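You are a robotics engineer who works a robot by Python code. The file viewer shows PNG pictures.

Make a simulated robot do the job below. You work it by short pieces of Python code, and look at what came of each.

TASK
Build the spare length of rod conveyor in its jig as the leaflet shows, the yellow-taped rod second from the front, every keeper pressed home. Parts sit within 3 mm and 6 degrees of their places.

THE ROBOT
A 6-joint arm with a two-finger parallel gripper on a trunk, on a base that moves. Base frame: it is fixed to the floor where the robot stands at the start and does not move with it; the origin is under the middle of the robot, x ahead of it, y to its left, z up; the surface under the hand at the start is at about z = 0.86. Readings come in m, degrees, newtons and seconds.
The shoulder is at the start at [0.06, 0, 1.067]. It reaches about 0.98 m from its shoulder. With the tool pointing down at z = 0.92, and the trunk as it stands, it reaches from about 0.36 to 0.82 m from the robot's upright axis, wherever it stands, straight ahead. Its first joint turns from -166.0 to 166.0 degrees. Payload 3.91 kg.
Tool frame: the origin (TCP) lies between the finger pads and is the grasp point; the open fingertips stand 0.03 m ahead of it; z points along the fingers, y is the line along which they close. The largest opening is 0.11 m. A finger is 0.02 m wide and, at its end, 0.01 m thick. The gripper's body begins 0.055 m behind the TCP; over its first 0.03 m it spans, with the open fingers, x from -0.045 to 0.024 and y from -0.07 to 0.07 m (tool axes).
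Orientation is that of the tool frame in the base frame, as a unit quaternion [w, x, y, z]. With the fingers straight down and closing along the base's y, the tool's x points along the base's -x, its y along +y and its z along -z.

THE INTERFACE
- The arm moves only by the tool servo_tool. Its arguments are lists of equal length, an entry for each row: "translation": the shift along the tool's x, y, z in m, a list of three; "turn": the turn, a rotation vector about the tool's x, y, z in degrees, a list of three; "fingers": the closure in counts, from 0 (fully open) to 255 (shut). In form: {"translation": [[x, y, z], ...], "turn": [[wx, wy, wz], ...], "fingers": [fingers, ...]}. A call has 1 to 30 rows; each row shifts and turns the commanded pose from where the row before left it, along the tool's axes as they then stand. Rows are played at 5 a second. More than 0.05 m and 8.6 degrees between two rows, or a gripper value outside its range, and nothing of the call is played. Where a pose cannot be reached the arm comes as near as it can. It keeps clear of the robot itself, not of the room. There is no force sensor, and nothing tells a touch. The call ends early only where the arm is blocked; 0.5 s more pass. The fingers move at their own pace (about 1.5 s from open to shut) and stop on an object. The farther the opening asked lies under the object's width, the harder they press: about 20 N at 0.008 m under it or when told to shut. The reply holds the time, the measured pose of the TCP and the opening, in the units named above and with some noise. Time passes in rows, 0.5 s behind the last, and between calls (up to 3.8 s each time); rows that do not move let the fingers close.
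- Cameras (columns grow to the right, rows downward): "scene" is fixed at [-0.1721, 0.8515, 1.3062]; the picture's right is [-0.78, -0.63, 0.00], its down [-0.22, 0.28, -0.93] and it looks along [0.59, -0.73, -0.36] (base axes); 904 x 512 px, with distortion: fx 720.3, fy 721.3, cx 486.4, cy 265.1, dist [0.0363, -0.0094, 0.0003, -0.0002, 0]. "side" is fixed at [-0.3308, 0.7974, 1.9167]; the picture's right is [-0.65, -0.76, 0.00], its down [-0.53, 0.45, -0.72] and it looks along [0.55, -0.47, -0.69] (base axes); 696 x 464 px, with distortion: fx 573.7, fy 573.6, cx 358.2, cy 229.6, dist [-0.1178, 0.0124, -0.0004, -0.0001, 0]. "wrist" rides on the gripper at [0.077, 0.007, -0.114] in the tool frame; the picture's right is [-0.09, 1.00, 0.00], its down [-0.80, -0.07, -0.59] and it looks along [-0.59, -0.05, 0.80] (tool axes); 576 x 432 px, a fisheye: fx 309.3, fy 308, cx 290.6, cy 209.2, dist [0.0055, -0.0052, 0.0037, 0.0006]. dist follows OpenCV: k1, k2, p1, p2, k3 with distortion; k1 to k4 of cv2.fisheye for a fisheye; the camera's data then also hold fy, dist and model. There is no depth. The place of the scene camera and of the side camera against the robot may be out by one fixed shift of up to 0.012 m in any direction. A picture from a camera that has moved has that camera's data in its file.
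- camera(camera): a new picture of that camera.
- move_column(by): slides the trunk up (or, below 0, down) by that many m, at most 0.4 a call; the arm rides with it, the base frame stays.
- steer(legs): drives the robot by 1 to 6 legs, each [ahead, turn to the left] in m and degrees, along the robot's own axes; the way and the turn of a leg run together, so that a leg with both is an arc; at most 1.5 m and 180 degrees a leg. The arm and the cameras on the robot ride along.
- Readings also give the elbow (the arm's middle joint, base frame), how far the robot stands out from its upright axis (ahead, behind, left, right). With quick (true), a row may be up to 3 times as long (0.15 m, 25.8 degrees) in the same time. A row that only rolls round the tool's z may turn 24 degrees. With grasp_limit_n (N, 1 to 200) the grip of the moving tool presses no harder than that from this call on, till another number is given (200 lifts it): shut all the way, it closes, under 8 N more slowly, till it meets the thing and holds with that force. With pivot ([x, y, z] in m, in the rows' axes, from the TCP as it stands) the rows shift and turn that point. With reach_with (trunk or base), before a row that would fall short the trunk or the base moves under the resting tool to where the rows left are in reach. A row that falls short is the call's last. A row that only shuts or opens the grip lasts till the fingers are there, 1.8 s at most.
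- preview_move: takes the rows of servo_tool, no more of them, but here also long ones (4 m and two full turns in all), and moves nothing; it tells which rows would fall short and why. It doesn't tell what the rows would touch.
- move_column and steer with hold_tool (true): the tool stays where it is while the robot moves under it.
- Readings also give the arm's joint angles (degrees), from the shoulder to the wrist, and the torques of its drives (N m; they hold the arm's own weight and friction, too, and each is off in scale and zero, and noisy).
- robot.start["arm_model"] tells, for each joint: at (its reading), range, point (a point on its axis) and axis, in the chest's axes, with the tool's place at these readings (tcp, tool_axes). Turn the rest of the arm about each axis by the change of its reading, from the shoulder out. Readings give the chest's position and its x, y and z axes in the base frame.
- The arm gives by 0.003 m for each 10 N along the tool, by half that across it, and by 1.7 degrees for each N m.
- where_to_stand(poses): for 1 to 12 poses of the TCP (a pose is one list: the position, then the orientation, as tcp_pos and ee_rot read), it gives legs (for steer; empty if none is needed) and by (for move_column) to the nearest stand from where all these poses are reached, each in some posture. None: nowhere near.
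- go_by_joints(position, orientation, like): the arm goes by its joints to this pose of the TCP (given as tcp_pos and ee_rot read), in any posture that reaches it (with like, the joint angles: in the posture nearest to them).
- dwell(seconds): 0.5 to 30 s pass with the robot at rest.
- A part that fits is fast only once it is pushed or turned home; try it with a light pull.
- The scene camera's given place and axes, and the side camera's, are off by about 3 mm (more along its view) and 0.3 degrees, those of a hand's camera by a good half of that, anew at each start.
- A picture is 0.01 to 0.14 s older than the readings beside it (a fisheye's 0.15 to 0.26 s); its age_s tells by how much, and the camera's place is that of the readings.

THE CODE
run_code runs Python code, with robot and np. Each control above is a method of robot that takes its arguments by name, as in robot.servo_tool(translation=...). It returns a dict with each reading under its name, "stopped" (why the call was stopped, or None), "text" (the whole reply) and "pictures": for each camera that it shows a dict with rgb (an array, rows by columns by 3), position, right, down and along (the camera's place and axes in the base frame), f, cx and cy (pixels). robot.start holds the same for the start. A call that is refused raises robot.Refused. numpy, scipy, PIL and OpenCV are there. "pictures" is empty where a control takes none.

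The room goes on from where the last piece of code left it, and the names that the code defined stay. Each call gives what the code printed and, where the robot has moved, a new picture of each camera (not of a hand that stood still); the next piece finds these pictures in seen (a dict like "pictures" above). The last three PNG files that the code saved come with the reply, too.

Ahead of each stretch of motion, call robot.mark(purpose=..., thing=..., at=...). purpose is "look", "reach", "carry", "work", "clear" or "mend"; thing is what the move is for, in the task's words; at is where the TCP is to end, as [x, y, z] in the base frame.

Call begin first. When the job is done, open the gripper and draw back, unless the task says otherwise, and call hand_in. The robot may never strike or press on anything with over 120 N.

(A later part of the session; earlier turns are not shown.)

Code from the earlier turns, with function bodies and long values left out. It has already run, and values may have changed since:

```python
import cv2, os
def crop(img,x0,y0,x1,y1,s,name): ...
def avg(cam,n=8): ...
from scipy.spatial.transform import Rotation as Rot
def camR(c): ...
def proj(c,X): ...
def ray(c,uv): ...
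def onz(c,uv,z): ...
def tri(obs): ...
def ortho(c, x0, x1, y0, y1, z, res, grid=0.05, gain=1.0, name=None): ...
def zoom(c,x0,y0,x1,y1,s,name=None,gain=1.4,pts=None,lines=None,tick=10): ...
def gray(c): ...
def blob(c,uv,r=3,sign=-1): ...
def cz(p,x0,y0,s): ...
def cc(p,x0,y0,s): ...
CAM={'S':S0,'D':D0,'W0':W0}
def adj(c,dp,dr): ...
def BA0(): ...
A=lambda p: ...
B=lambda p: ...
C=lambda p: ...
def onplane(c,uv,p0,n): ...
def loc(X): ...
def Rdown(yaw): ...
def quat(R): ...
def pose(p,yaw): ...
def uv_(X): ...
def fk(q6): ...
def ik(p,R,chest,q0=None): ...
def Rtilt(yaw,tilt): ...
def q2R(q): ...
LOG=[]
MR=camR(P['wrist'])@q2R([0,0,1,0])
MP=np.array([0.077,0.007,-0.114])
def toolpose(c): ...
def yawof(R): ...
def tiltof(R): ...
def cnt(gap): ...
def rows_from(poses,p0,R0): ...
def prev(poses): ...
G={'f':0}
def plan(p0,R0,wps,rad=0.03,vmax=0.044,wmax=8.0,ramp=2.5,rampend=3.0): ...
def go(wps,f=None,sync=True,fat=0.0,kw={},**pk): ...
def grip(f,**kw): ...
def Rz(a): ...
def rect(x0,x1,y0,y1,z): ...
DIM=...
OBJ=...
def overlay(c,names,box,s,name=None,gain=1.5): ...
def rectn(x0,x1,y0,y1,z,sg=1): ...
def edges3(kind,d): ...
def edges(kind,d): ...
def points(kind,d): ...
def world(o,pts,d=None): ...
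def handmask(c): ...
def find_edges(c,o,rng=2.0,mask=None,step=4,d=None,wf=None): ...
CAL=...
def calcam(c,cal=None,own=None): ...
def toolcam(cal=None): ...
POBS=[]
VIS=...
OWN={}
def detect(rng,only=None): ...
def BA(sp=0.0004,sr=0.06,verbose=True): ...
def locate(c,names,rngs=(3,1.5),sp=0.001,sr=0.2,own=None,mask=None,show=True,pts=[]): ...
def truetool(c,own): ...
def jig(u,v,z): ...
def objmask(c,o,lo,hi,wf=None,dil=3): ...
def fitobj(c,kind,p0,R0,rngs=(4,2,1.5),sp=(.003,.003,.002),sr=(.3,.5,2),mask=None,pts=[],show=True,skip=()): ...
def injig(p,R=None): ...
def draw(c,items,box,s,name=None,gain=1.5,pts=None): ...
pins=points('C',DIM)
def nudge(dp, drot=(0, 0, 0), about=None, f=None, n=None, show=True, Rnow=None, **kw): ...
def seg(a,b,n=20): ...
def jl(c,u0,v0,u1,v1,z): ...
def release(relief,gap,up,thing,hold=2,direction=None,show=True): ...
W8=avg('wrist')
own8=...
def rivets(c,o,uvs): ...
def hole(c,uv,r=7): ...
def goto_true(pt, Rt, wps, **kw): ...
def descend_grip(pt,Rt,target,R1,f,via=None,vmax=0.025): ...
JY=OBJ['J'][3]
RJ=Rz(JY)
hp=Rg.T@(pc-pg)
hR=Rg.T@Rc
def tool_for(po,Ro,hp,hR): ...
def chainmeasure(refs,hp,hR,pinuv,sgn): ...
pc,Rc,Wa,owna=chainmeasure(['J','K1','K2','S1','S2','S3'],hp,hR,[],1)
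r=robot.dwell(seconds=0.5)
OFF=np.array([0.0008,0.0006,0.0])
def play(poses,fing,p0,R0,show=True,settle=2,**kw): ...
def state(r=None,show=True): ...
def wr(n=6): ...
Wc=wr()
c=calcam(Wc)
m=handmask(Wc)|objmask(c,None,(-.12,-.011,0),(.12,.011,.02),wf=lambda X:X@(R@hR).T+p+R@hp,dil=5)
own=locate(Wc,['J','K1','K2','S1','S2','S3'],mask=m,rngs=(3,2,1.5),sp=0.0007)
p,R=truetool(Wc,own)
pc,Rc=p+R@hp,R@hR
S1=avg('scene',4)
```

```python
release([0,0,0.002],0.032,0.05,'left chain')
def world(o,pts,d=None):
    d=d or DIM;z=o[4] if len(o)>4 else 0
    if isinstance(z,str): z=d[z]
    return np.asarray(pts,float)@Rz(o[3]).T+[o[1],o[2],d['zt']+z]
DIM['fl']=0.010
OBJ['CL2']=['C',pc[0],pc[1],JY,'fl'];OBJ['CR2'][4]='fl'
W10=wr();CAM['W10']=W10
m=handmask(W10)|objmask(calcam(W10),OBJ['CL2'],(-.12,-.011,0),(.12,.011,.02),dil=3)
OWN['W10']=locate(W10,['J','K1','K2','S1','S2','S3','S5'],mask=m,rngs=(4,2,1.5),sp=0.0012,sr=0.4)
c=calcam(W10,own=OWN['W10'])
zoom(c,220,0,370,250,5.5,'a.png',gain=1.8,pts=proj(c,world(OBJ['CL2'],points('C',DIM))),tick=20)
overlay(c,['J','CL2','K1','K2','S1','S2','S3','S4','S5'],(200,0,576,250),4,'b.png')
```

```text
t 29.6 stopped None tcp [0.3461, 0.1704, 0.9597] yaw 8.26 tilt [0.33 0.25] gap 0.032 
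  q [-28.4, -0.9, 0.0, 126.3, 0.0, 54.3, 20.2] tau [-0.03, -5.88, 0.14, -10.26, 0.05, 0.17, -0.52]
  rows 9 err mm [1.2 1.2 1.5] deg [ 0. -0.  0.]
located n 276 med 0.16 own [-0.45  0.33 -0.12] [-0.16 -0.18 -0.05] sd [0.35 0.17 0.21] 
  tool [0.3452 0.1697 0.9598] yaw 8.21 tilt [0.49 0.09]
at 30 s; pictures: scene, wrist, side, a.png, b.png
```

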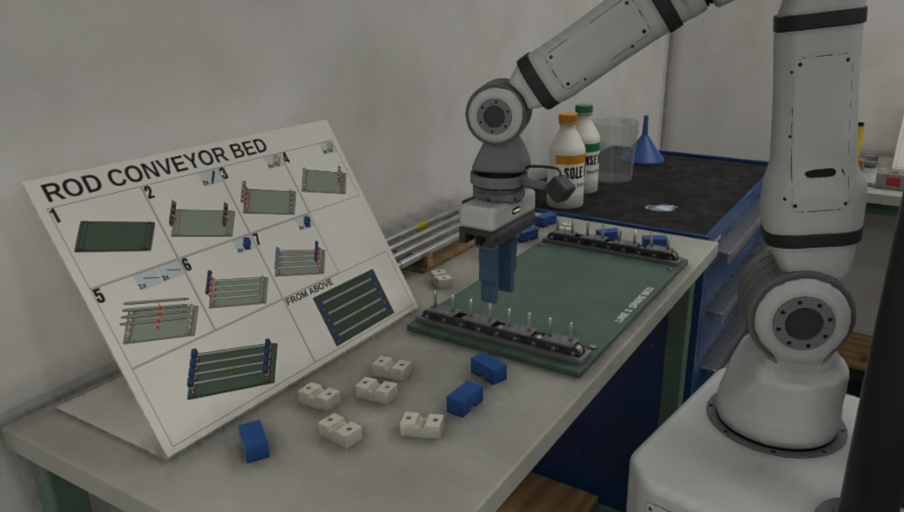

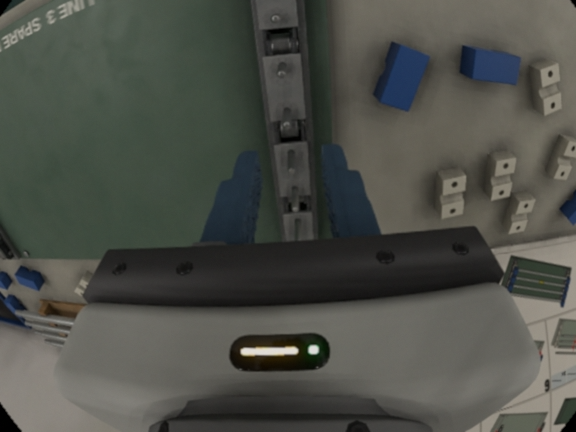

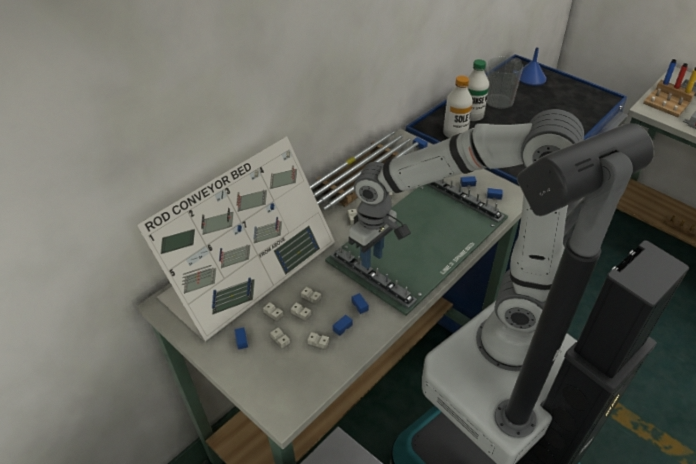

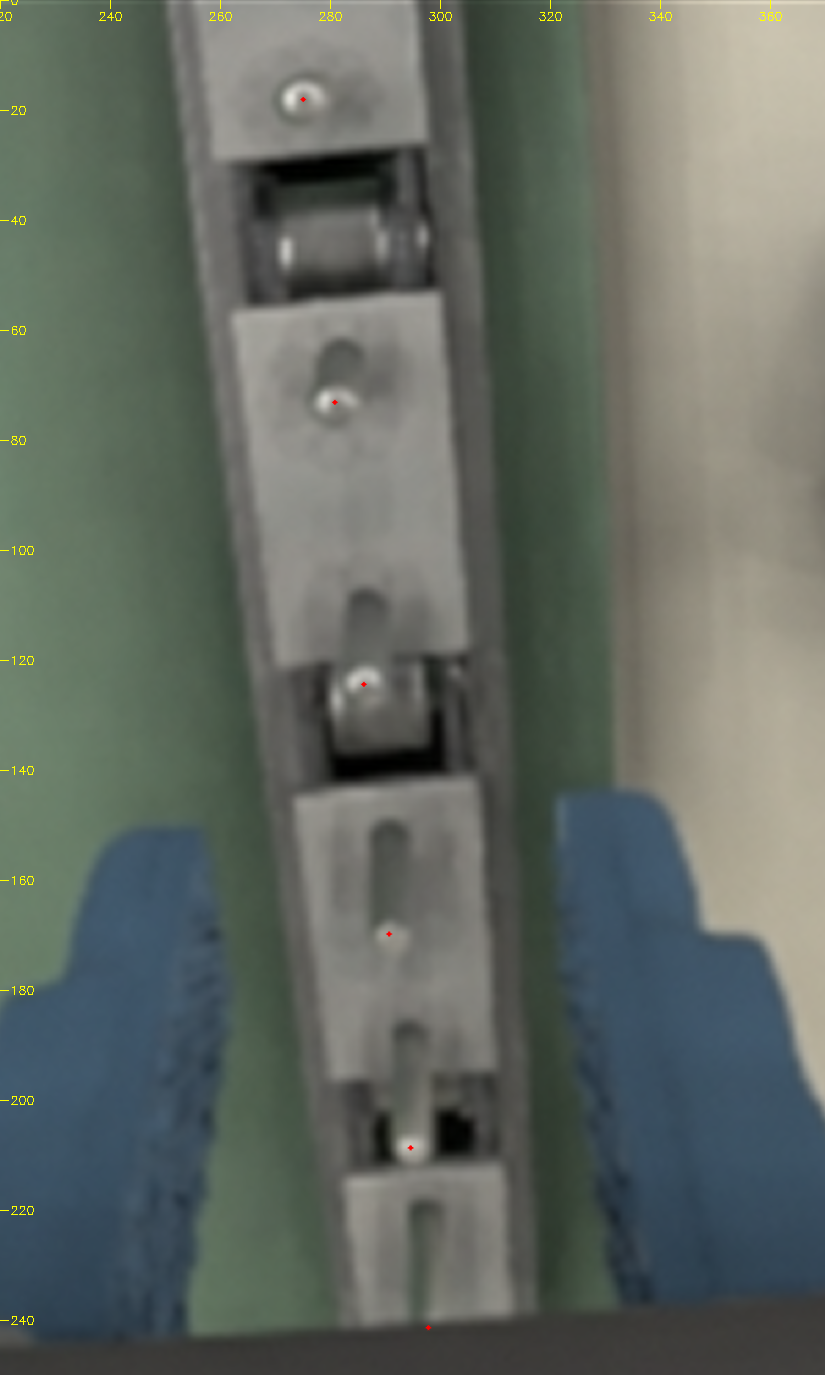

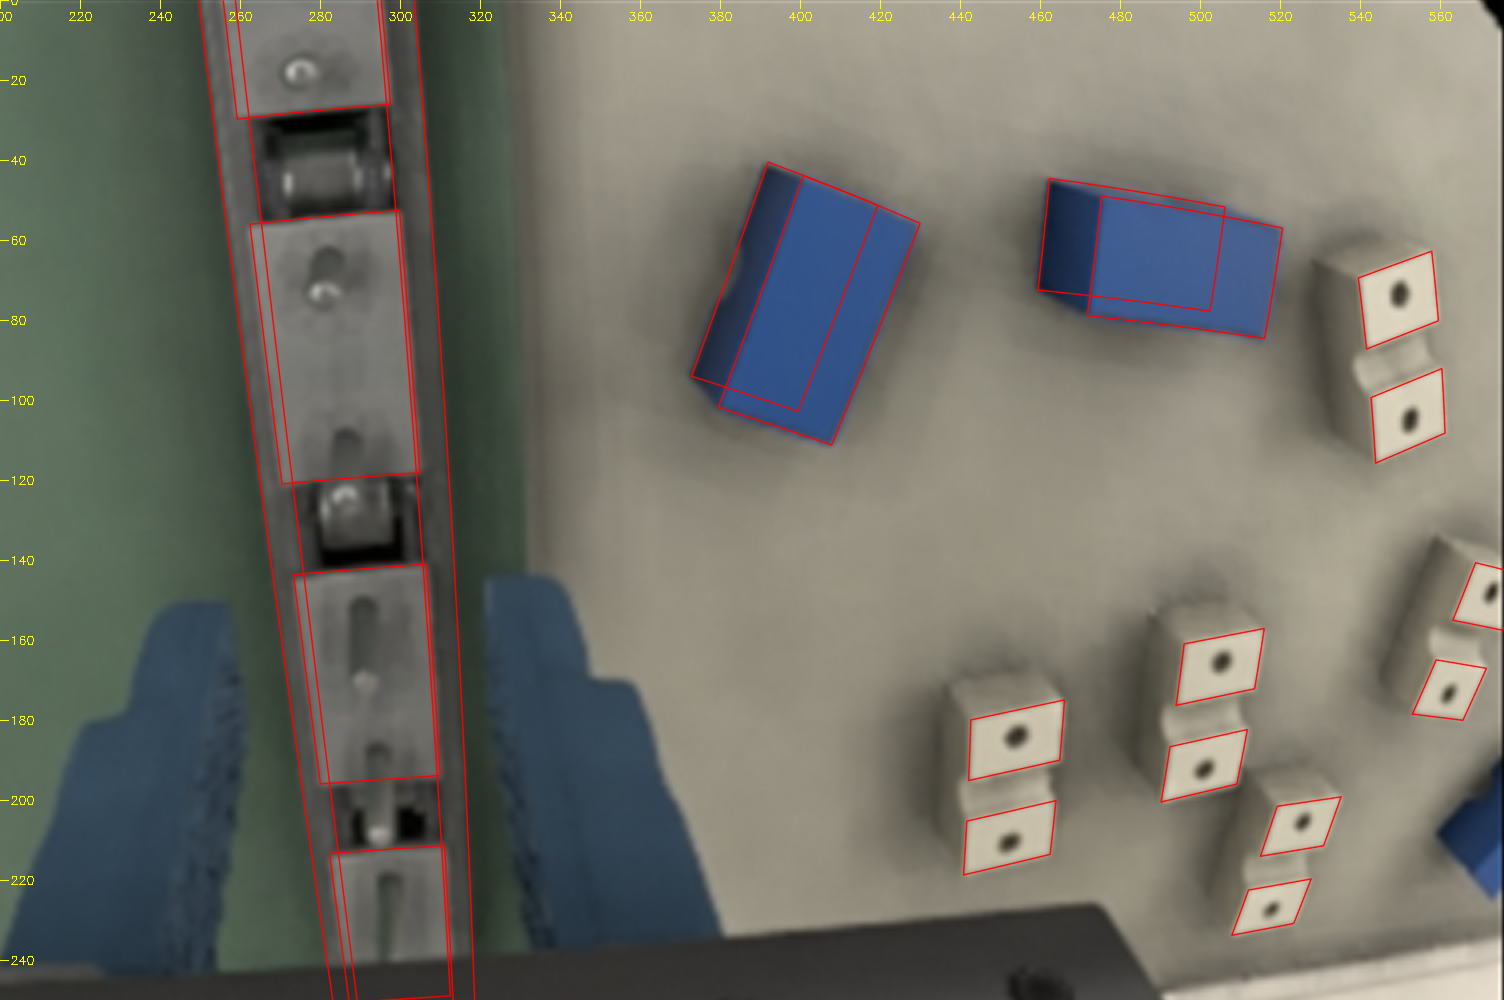

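```python
_fe=find_edges
def find_edges(c,o,rng=2.0,mask=None,step=4,d=None,wf=None):
    e=_fe(c,o,rng,mask,step,d,wf)
    if o[0]=='J' and c.get('chains'): e=e[~np.isin(e[:,0],[0,1,2,3,8,9,10,11])]
    return e
_wr=wr
def wr(n=6):
    c=_wr(n);c['chains']=True;return c
W10['chains']=True;W8['chains']=True;CAM['W8']=W8;OWN['W8']=own8
VIS['W10']=['J','CL2','K1','K2','S1','S2','S3','S5'];VIS['W8']=['J','CR2','K7','K8']
for i,q in enumerate([(304,99),(337,403),(365,684),(392,936),(411,1148)]): POBS.append(('W10','CL2',i+1,cz(q,220,0,5.5),0.4))
for i,q in enumerate([(561,90),(589,370),(611,630),(634,861),(651,1055)]): POBS.append(('W8','CR2',i+1,cz(q,170,0,5),0.4))
for i,q in enumerate([(333,107),(375,463),(409,770),(434,1018)]): POBS.append(('W3','CR',i+1,cz(q,200,0,4.5),0.4))
c=calcam(W10,own=OWN['W10'])
for n in ['S1','S2','S3','S5']:
    for j in (0,1): POBS.append(('W10',n,j,hole(W10,proj(c,world(OBJ[n],points('S',DIM)[j])),4),0.25))
detect(1.5);BA(sp=0.001,sr=0.2,verbose=False)
print(CAL,{k:round(float(v)*1000,2) for k,v in DIM.items()})
for n in ['J','CL2','CR2']: print(n,OBJ[n],injig(world(OBJ[n],[0,0,0])))
for k in OWN: print(k,np.round(OWN[k][:3]*1000,2),np.round(np.degrees(OWN[k][3:]),2))
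JY=OBJ['J'][3];RJ=Rz(JY);pins=points('C',DIM)
```

```text
{'sh': array([-0.006 , -0.0047, -0.0083]), 'S': array([-0.0016, -0.0024, -0.0022,  0.0023, -0.0013, -0.0027]), 'D': array([ 0.0001,  0.0012,  0.0001, -0.0032,  0.0009,  0.0004]), 'M': array([-0.0004,  0.0001,  0.0013,  0.0023, -0.0021,  0.0017])} {'zt': 857.4, 'kL': 41.93, 'kW': 21.88, 'kH': 19.07, 'sH': 14.94, 'pitch': 29.1, 'pL': 42.15, 'pW': 21.86, 'cH': 19.58, 'tLi': 238.52, 'tWi': 21.01, 'tLo': 248.9, 'tWo': 31.63, 'tH': 15.71, 'tS': 390.6, 'sL': 42.36, 'sW': 22.3, 'sG': 11.08, 'pinH': 44.88, 'fl': 10.1}
J ['J', np.float64(0.3721159165026945), np.float64(-0.024925974589222164), np.float64(7.941386938053536)] [0.     0.     0.8574]
CL2 ['C', np.float64(0.3442990210789041), np.float64(0.16839804708860687), np.float64(8.040729776812158), 'fl'] [-0.0008  0.1953  0.8675]
CR2 ['C', np.float64(0.39985138239251516), np.float64(-0.21892841328722276), np.float64(7.814657490624101), 'fl'] [ 0.0007 -0.196   0.8675]
W0 [0.11 0.35 0.49] [-0.03 -0.07 -0.06]
W1 [-0.45  0.91  0.01] [-0.03 -0.04 -0.03]
W2 [0.65 0.34 0.  ] [ 0.06  0.04 -0.02]
W3 [-0.44 -0.25  0.64] [-0.06  0.03 -0.02]
W9 [ 0.22 -0.01 -0.54] [-0.09  0.01  0.01]
W10 [-0.33 -0.09 -0.22] [-0.05 -0.17 -0.04]
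W8 [ 0.41 -1.13 -0.15] [-0.16 -0.14 -0.03]
at 30 s; pictures: none, as the robot has not moved
```

```python
LEFT=['J','CL2'];GONE={'CL','CR'}
def near_yaw(a,ref=8): return (a-ref+90)%180-90+ref
def refs_for(c,exclude=(),maxd=0.32):
    out=[]
    for n,o in OBJ.items():
        if n in GONE or n in exclude or n=='CR0': continue
        X=world(o,[0,0,0]);
        if o[0]=='J': out.append(n);continue
        if np.linalg.norm(X[:2]-c['position'][:2])>maxd: continue
        u=proj(c,X)
        if o[0]=='C' or (-10<u[0]<586 and -15<u[1]<245): out.append(n)
    return out
def pick(name,thing,zg,gap=0.034,yaw=None,via=[],zs=0.962,dx=0.0,close=0.010):
    o=OBJ[name];yaw=near_yaw(o[3]) if yaw is None else yaw;R1=Rdown(yaw)
    t=np.array([o[1],o[2],zg])+Rz(yaw)@[dx,0,0]
    robot.mark(purpose='reach',thing=thing,at=[float(x) for x in t])
    p,R=G.pop('true',None) or state(show=False)
    poses=plan(p,R,via+[(np.r_[t[:2],zs],R1),(t,R1)],rad=0.035,rampend=4)
    f0=cnt(gap);fing=[f0]*len(poses)+[f0,cnt(close)];poses=poses+[poses[-1]]*2
    play(poses,fing,p,R,settle=2)
    GONE.add(name)
    return inhand(name,yaw)
def inhand(name,yaw):
    o=OBJ[name];Wg=wr();c=calcam(Wg);kind=o[0]
    m=handmask(Wg)|objmask(c,o,(-.024,-.013,0),(.024,.013,.02),dil=3)
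    refs=refs_for(c);own=locate(Wg,refs,mask=m,rngs=(4,2,1.5),sp=0.001,sr=0.3);c=calcam(Wg,own=own);p,R=truetool(Wg,own)
    po=world(o,[0,0,0]);q=R.T@(po-p);q[1]=0;po=p+R@q;po[2]=DIM['zt'];Ro=Rz(yawof(R))
    pts=[]
    if kind=='S':
        for X in points('S',DIM): pts.append((X,hole(Wg,proj(c,Ro@X+po),8)))
    po,Ro=fitobj(c,kind,po,Ro,pts=pts,sp=(.003,.001,.0005),sr=(.3,.3,.7),rngs=(4,2,1.5))
    hp=R.T@(po-p);hR=R.T@Ro
    print('refs',refs,'in hand',np.round(hp*1000,2),np.degrees(Rot.from_matrix(np.diag([-1,1,-1.])@hR).as_rotvec()))
    draw(c,[(kind,po,Ro)],(230,90,350,250),6,'a.png',pts=[u for X,u in pts] or None)
    G.update(hp=hp,hR=hR,kind=kind,name=name,true=(p,R),Wg=Wg)
G['true']=truetool(W10,OWN['W10'])
pick('S1','saddle',0.8907)
```

```text
t 32.7 stopped None tcp [0.3994, 0.3136, 0.892] yaw 17.95 tilt [ 0.04 -0.23] gap 0.0217 
  q [-40.7, 20.7, 0.0, 109.7, -0.2, 49.6, 22.8] tau [0.06, -12.63, 0.03, -10.3, 0.06, 0.25, -0.52]
  rows 12 err mm [ 0.52 -0.29  1.3 ] deg [-0.23 -0.04 -0.09]
located n 251 med 0.22 own [-0.42  1.08 -0.76] [ 0.07 -0.11 -0.  ] sd [0.16 0.12 0.08] 
  tool [0.3984 0.3142 0.8914] yaw 17.94 tilt [ 0.11 -0.13]
fit S n 26 med 0.15 pts [ 0.1 -0.  -0.1  0. ] d [ 0.04 -0.04 -0.35] [-0.04  0.14  0.08]
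refs ['J', 'K3', 'S2', 'S3', 'S4', 'S5', 'CL2'] in hand [ 0.58 -0.04 34.36] [0.1157 0.204  0.0842]
at 33 s; pictures: scene, wrist, side, a.png
```

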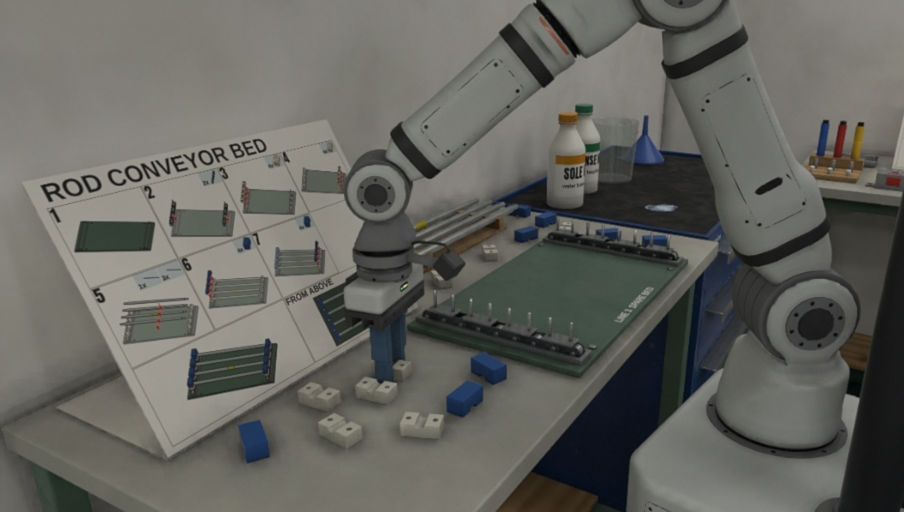

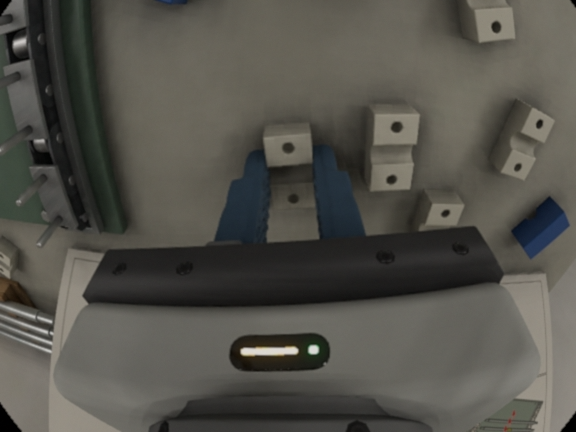

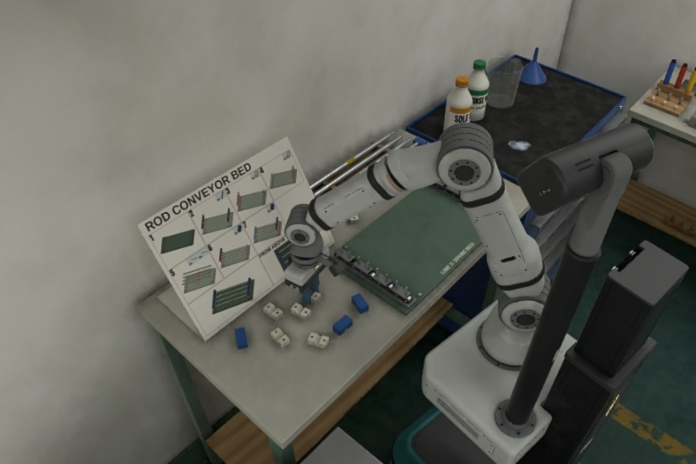

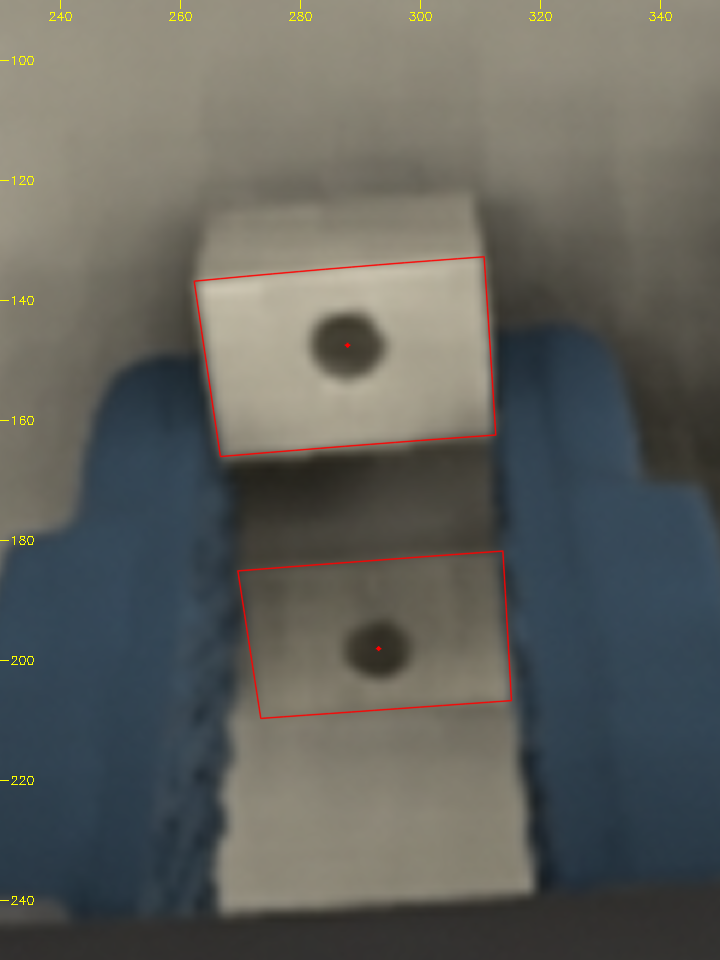

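```python
def slot(ch,k,z):
    o=OBJ[ch];X=world(o,[(2*k-3)*DIM['pitch'],0,0]);X[2]=z;return X,Rz(o[3])
ZP=lambda:DIM['zt']+DIM['fl']+DIM['cH']   # top of the chain's plates
ZT=lambda:DIM['zt']+DIM['fl']+0.0455      # pin tips
def carry(ch,k,thing,zh,zseat,zc=0.932,via=[]):
    hp,hR=G['hp'],G['hR'];po,Ro=slot(ch,k,zh);pT,RT=tool_for(po,Ro,hp,hR)
    robot.mark(purpose='carry',thing=thing,at=[float(x) for x in pT+[0,0,zseat-zh]])
    p,R=G.pop('true',None) or state(show=False);zt_=zc+hp[2]
    goto_true(p,R,[(np.r_[p[:2],zt_],R)]+via+[(np.r_[pT[:2],zt_+0.004],RT),(pT,RT)],rad=0.035,rampend=3.5)
    G['slot']=(ch,k);return measure()
def measure(refs=None,box=(215,0,375,250),s=5,refit=True):
    hp,hR,kind=G['hp'],G['hR'],G['kind'];ch,k=G['slot']
    Wc=wr();c=calcam(Wc);p,R=truetool(Wc,np.zeros(6))
    m=handmask(Wc)|objmask(c,None,(-.0225,-.012,0),(.0225,.012,0.015 if kind=='S' else 0.02),wf=lambda X:X@(R@hR).T+p+R@hp,dil=5)
    refs=refs or refs_for(c)
    m=m|extramask(c)
    own=locate(Wc,refs,mask=m,rngs=(4,2,1.5),sp=0.001,sr=0.35);c=calcam(Wc,own=own);p,R=truetool(Wc,own)
    po,Ro=p+R@hp,R@hR;pts=[]
    if refit:
        if kind=='S':
            for X in points('S',DIM): pts.append((X,hole(Wc,proj(c,Ro@X+po),8)))
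        po,Ro=fitobj(c,kind,po,Ro,pts=pts,sp=(.001,.0005,.0005),sr=(.2,.5,.4),rngs=(2,1.5))
    ps,Rs=slot(ch,k,ZP());e=Rs.T@(po-ps);a=np.degrees(Rot.from_matrix(Rs.T@Ro).as_rotvec())
    print('refs',refs,'\nOFFSET from slot (z over plate) mm',np.round(e*1000,2),'rot',np.round(a,2),'in hand',np.round(R.T@(po-p)*1000,2))
    draw(c,[(kind,po,Ro)]+[(OBJ[n][0],world(OBJ[n],[0,0,0]),Rz(OBJ[n][3])) for n in refs if n!='J'],box,s,'a.png',pts=proj(c,world(OBJ[ch],points('C',DIM))),gain=1.7)
    G.update(e=e,a=a,po=po,Ro=Ro,Rs=Rs,true=(p,R),Wc=Wc,own=own);return e,a
def extramask(c): return np.zeros(c['rgb'].shape[:2],np.uint8)
def sceneview(items=(),s=7,name='b.png',cam='scene',box=None):
    c=calcam(avg(cam,4));ch,k=G['slot'];u=proj(c,slot(ch,k,0.905)[0])
    box=box or (u[0]-70,u[1]-45,u[0]+70,u[1]+45)
    draw(c,items,box,s,name,gain=1.6);return c
carry('CL2',3,'saddle',ZT()+0.004,ZP())
sceneview([('S',G['po'],G['Ro'])],s=9)
```

```text
t 34.8 stopped None tcp [0.4329, 0.1785, 0.9495] yaw 8.02 tilt [-0.11 -0.01] gap 0.0217 
  q [-24.2, 10.7, 0.0, 113.9, 0.0, 55.4, 16.1] tau [-0.45, -10.23, 0.03, -10.48, 0.13, 0.28, -0.53]
  rows 10 err mm [ 0.91 -2.88 -1.86] deg [0.08 0.33 0.07]
located n 190 med 0.11 own [-1.48  1.66 -0.38] [ 0.05 -0.18  0.  ] sd [0.32 0.2  0.24] 
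  tool [0.431  0.1797 0.9494] yaw 8.02 tilt [0.09 0.03]
fit S n 18 med 0.19 pts [ 0.1 -0.2 -0.2 -0.3] d [-0.11 -0.06  0.1 ] [ 0.   -0.25 -0.04]
refs ['J', 'S2', 'S3', 'S5', 'S6', 'CL2'] 
OFFSET from slot (z over plate) mm [-0.56 -1.06 28.01] rot [ 0.13 -0.14  0.03] in hand [ 0.7  -0.1  34.25]
at 35 s; pictures: scene, wrist, side, a.png, b.png
```

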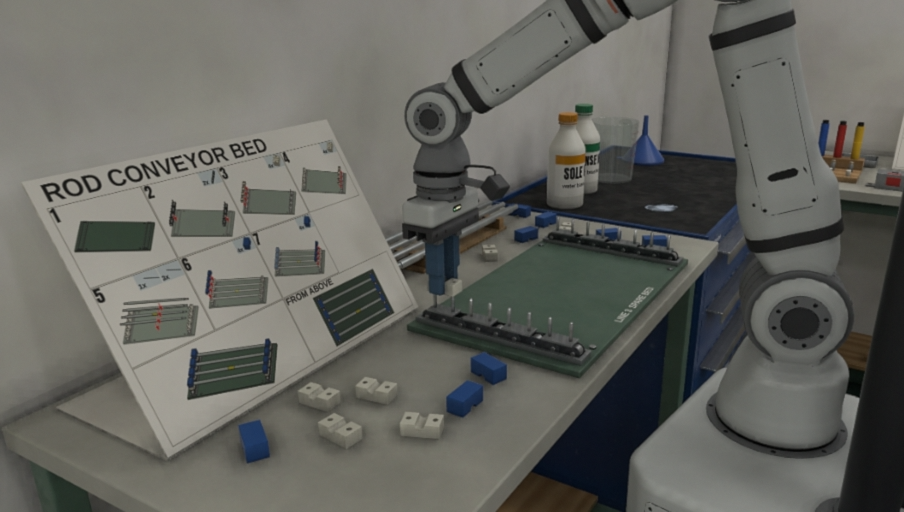

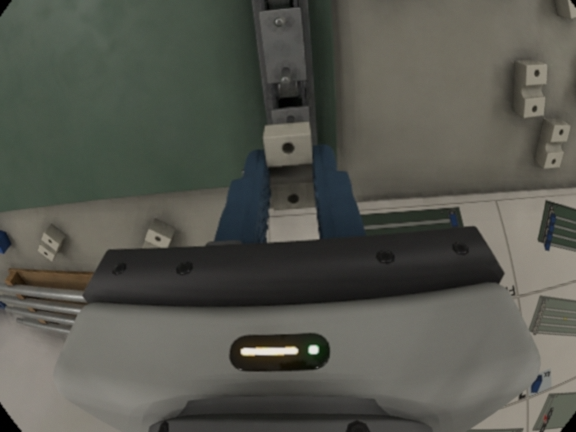

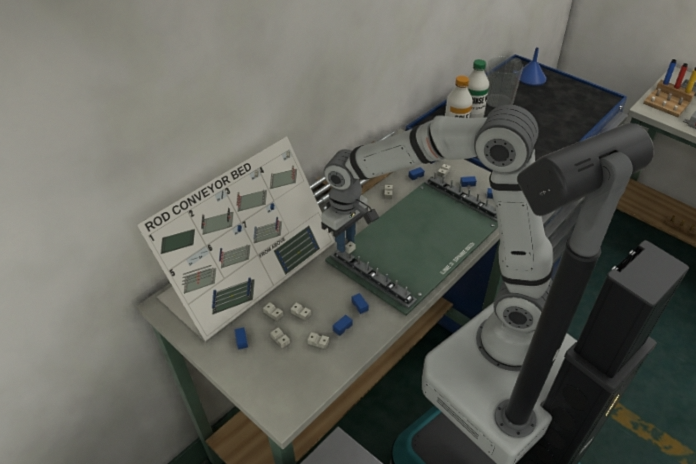

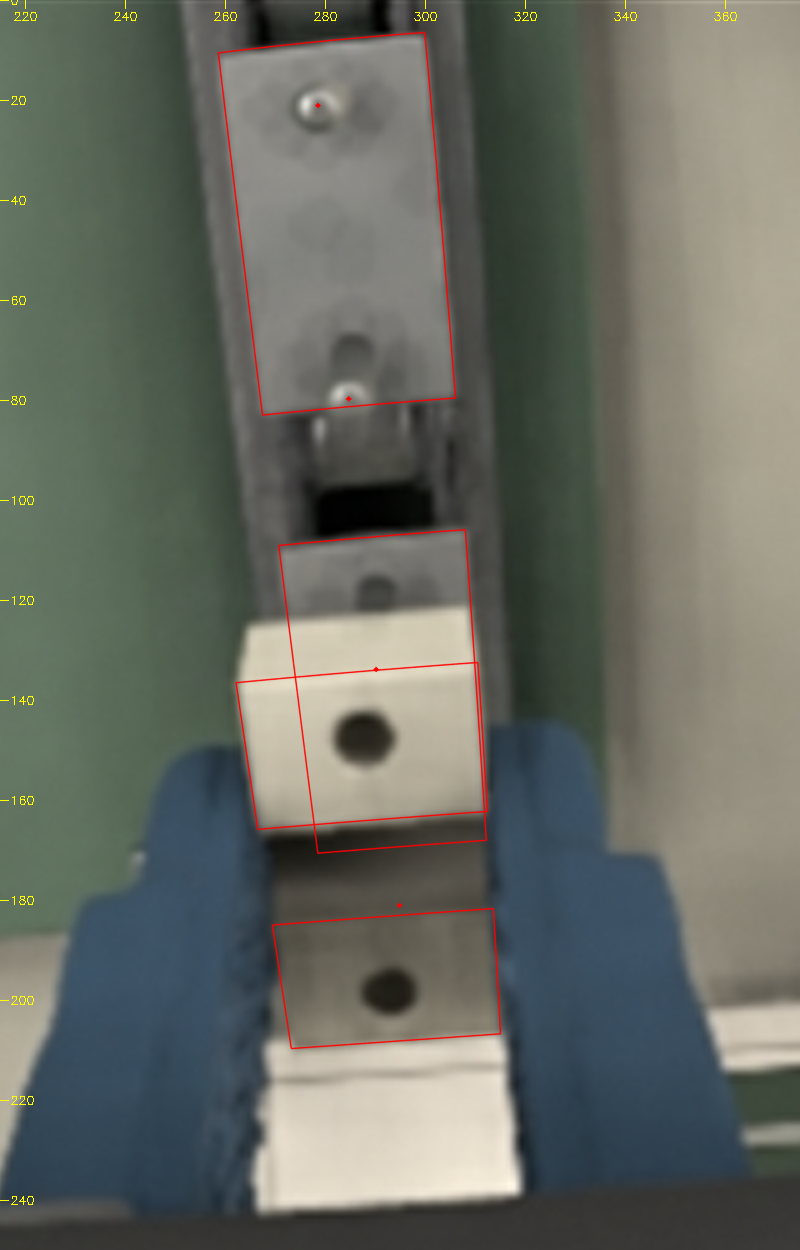

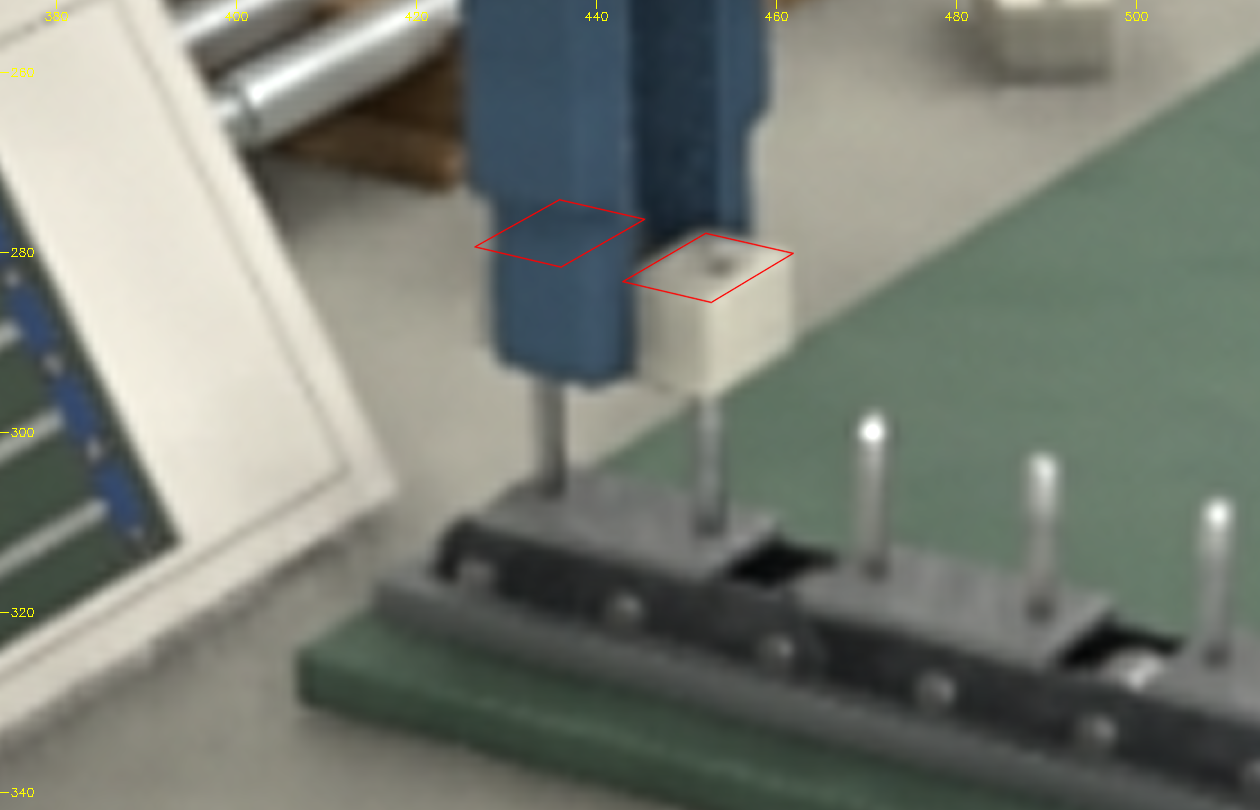

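```python
def correct(dz,n=2,gain=1.0,rot=True):
    e,a,Rs=G['e'],G['a'],G['Rs'];G.pop('true',None)
    nudge(Rs@[-e[0]*gain,-e[1]*gain,dz],Rs@(-a*[0,0,1]) if rot else (0,0,0),about=G['po'],n=n)
correct(-0.001,n=1)
measure()
```

```text
t 35.6 stopped None tcp [0.4328, 0.1816, 0.9494] yaw 8.02 tilt [-0.11 -0.01] gap 0.0217 
  q [-24.3, 10.9, 0.0, 113.8, 0.1, 55.3, 16.2] tau [0.0, -9.86, 0.24, -10.57, 0.15, 0.2, -0.61]
  rows 3 err mm [-0.5   1.98  0.9 ] deg [-0.    0.    0.03]
located n 183 med 0.11 own [-1.16  0.48 -0.48] [-0.02 -0.17 -0.05] sd [0.32 0.2  0.23] 
  tool [0.4312 0.1814 0.9492] yaw 8.02 tilt [0.11 0.01]
fit S n 18 med 0.17 pts [ 0.1 -0.2 -0.1 -0.3] d [-0.11 -0.06  0.12] [ 0.   -0.25 -0.05]
refs ['J', 'S2', 'S3', 'S5', 'S6', 'CL2'] 
OFFSET from slot (z over plate) mm [-0.09  0.59 27.83] rot [ 0.11 -0.16  0.01] in hand [ 0.69 -0.1  34.23]
at 36 s; pictures: scene, wrist, side, a.png
```

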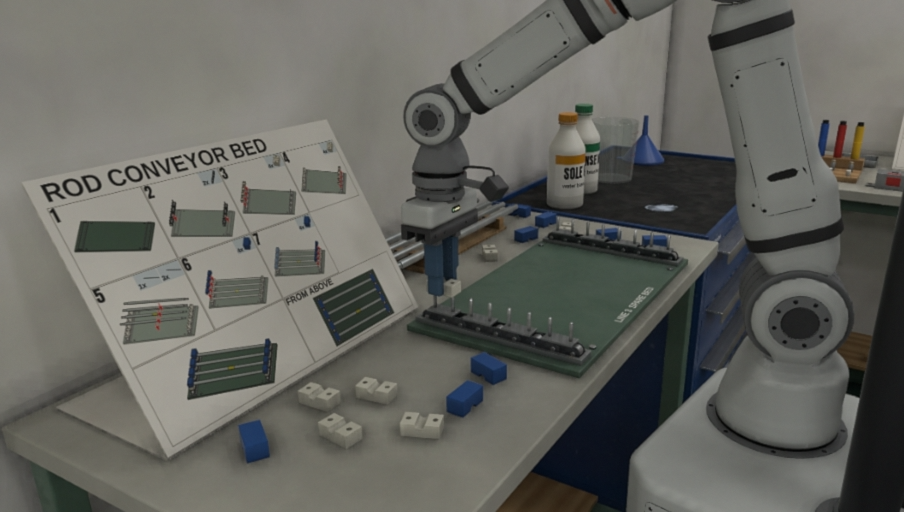

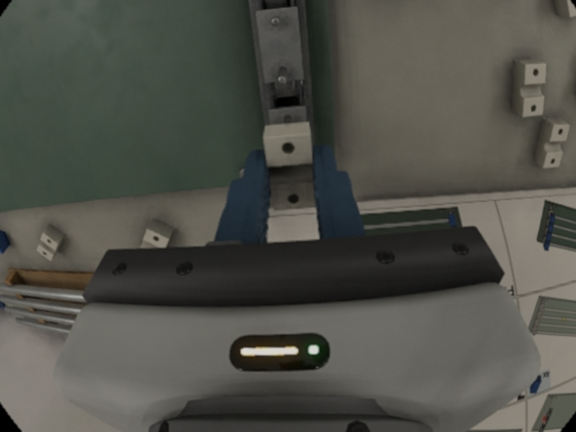

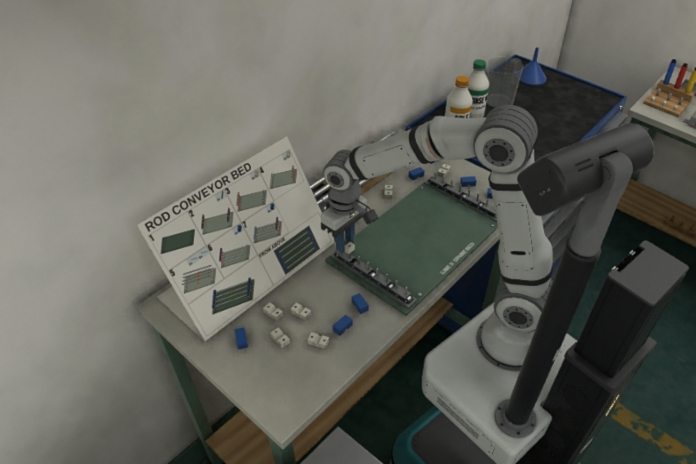

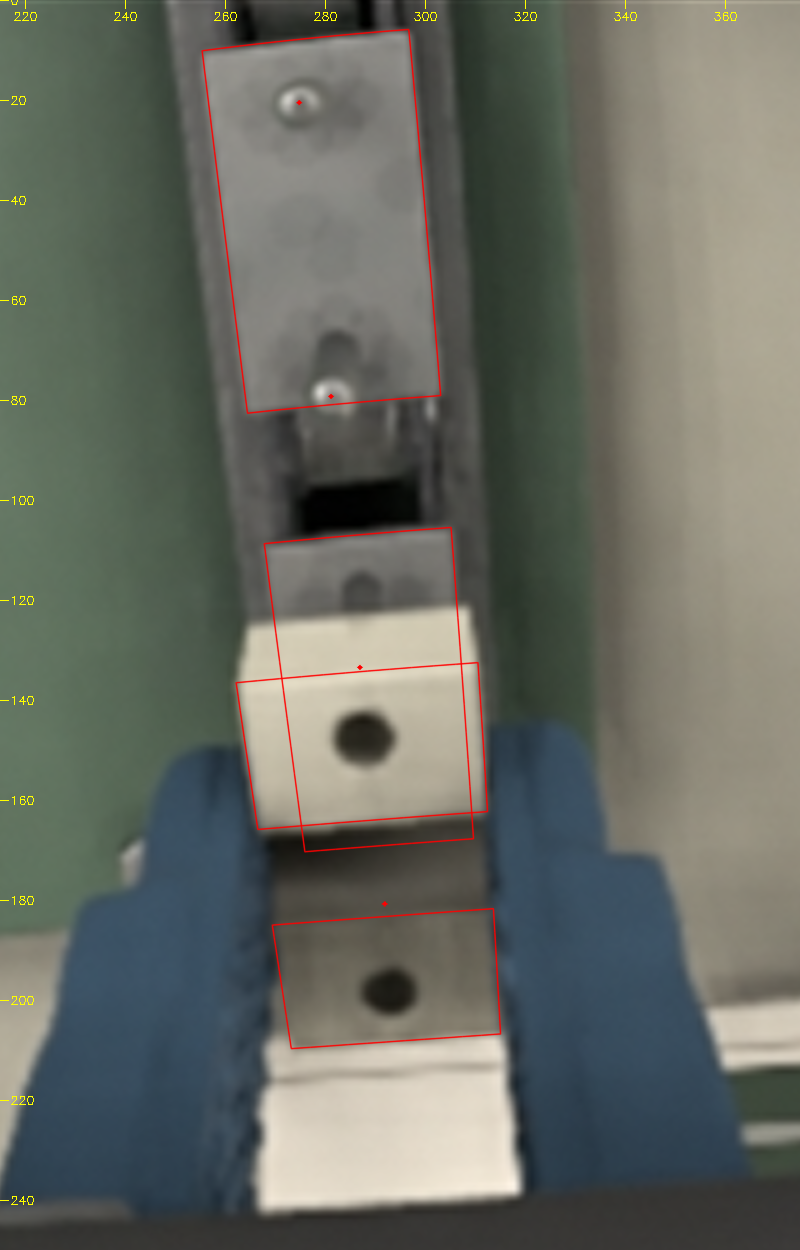

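```python
correct(-0.007,n=3,gain=0.6)
measure()
```

```text
t 36.6 stopped None tcp [0.4324, 0.1812, 0.9433] yaw 8.02 tilt [-0.11 -0.01] gap 0.0217 
  q [-24.4, 11.4, 0.0, 114.1, 0.1, 54.4, 16.2] tau [0.3, -10.4, 0.14, -10.52, 0.12, 0.17, -0.63]
  rows 5 err mm [-0.51 -0.06  0.9 ] deg [-0.   -0.    0.01]
located n 172 med 0.12 own [ 0.    0.97 -0.5 ] [ 0.05 -0.22 -0.11] sd [0.36 0.22 0.26] 
  tool [0.432  0.1815 0.9431] yaw 7.95 tilt [0.16 0.03]
fit S n 21 med 0.17 pts [ 0.1 -0.2 -0.2 -0.2] d [-0.12 -0.06  0.09] [-0.01 -0.21 -0.02]
refs ['J', 'S2', 'S3', 'S5', 'S6', 'CL2'] 
OFFSET from slot (z over plate) mm [ 0.81  0.63 21.75] rot [ 0.12 -0.17 -0.03] in hand [ 0.7  -0.1  34.26]
at 37 s; pictures: scene, wrist, side, a.png
```

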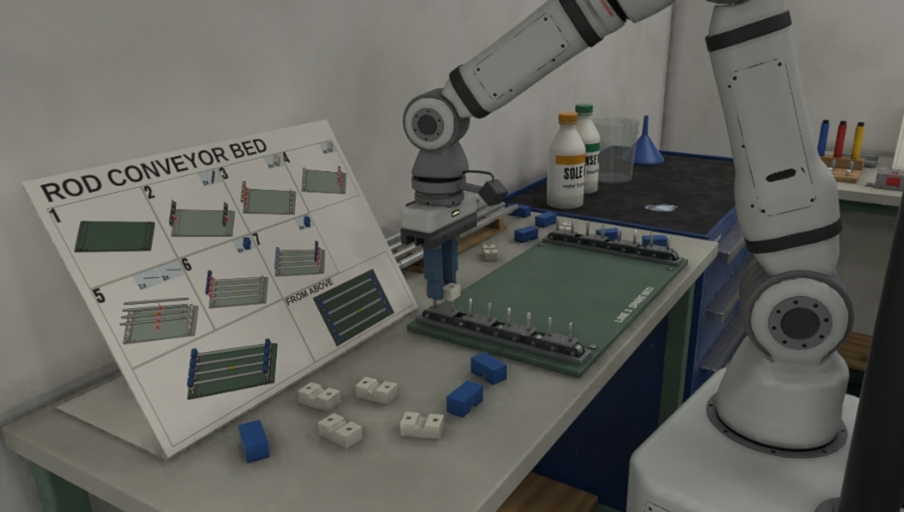

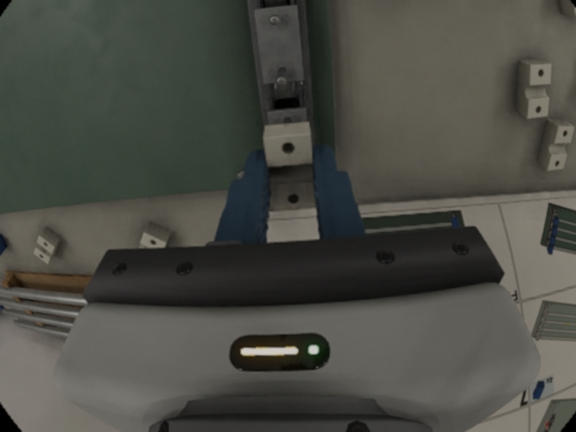

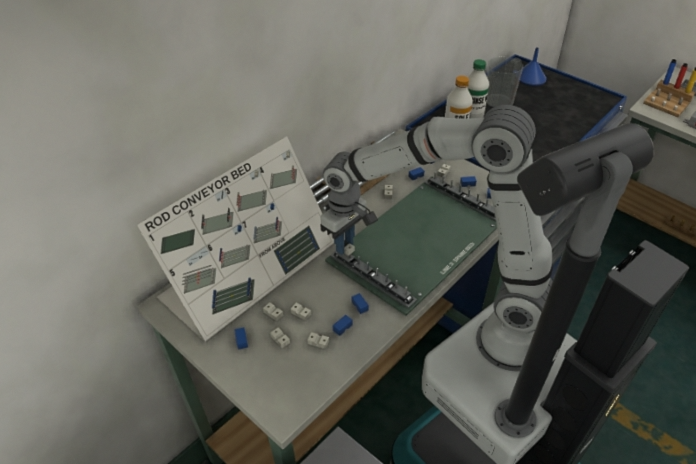

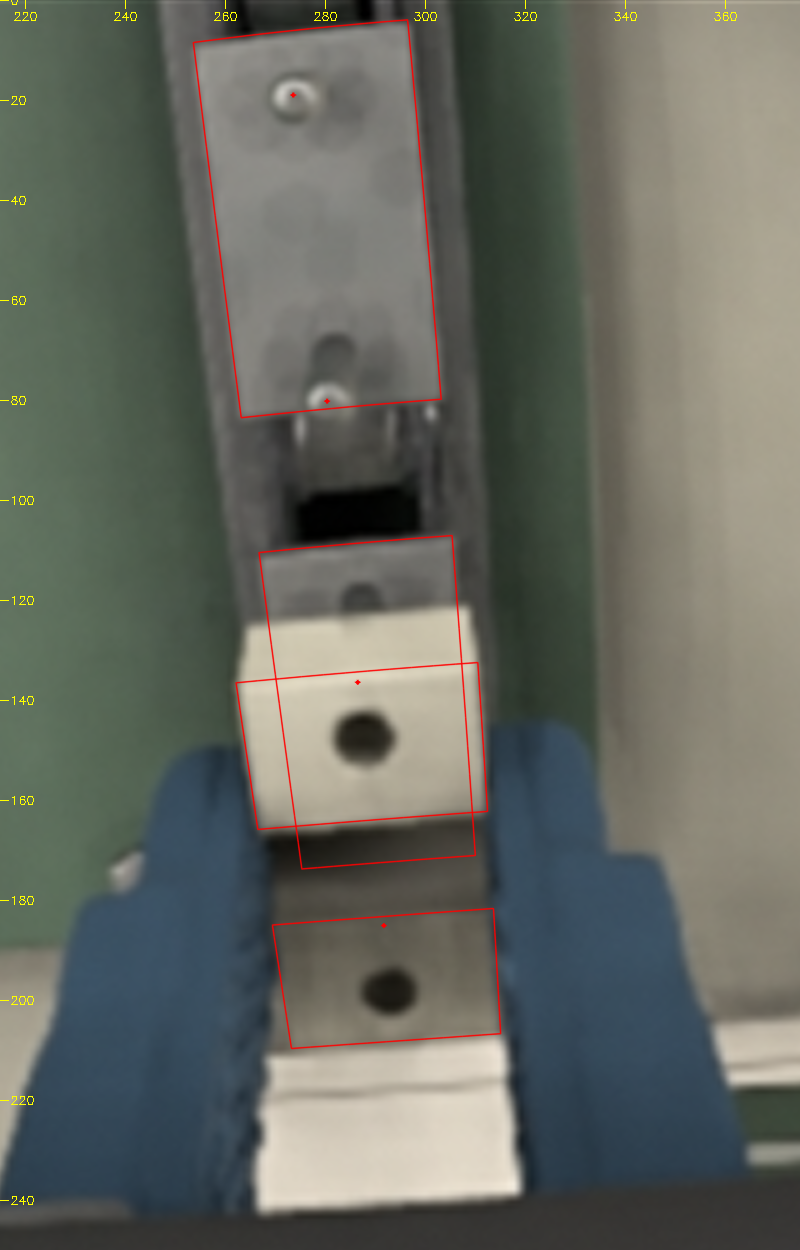

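```python
correct(-0.0235,n=5,gain=0.5)
measure()
sceneview([('S',G['po'],G['Ro'])],s=9)
```

```text
t 38.1 stopped None tcp [0.4323, 0.1798, 0.9225] yaw 8.15 tilt [-0.01  0.11] gap 0.0217 
  q [-24.1, 12.9, 0.0, 115.8, 0.3, 51.3, 15.8] tau [-0.04, -6.23, 0.52, -6.56, 0.13, 0.17, -0.71]
  rows 7 err mm [ 0.26 -1.03  2.7 ] deg [ 0.12 -0.11  0.1 ]
located n 157 med 0.20 own [-0.81  1.03  0.24] [-0.14 -0.24 -0.28] sd [0.47 0.29 0.31] 
  tool [0.4312 0.1796 0.9231] yaw 7.84 tilt [ 0.22 -0.  ]
fit S n 21 med 0.10 pts [-0.   1.2 -0.2 -0.5] d [-0.2   0.06 -0.92] [-0.01  1.19  0.24]
refs ['J', 'S2', 'S3', 'S5', 'CL2'] 
OFFSET from slot (z over plate) mm [-0.38 -1.08  0.69] rot [0.08 1.18 0.12] in hand [ 0.79  0.02 35.28]
at 38 s; pictures: scene, wrist, side, a.png, b.png
```

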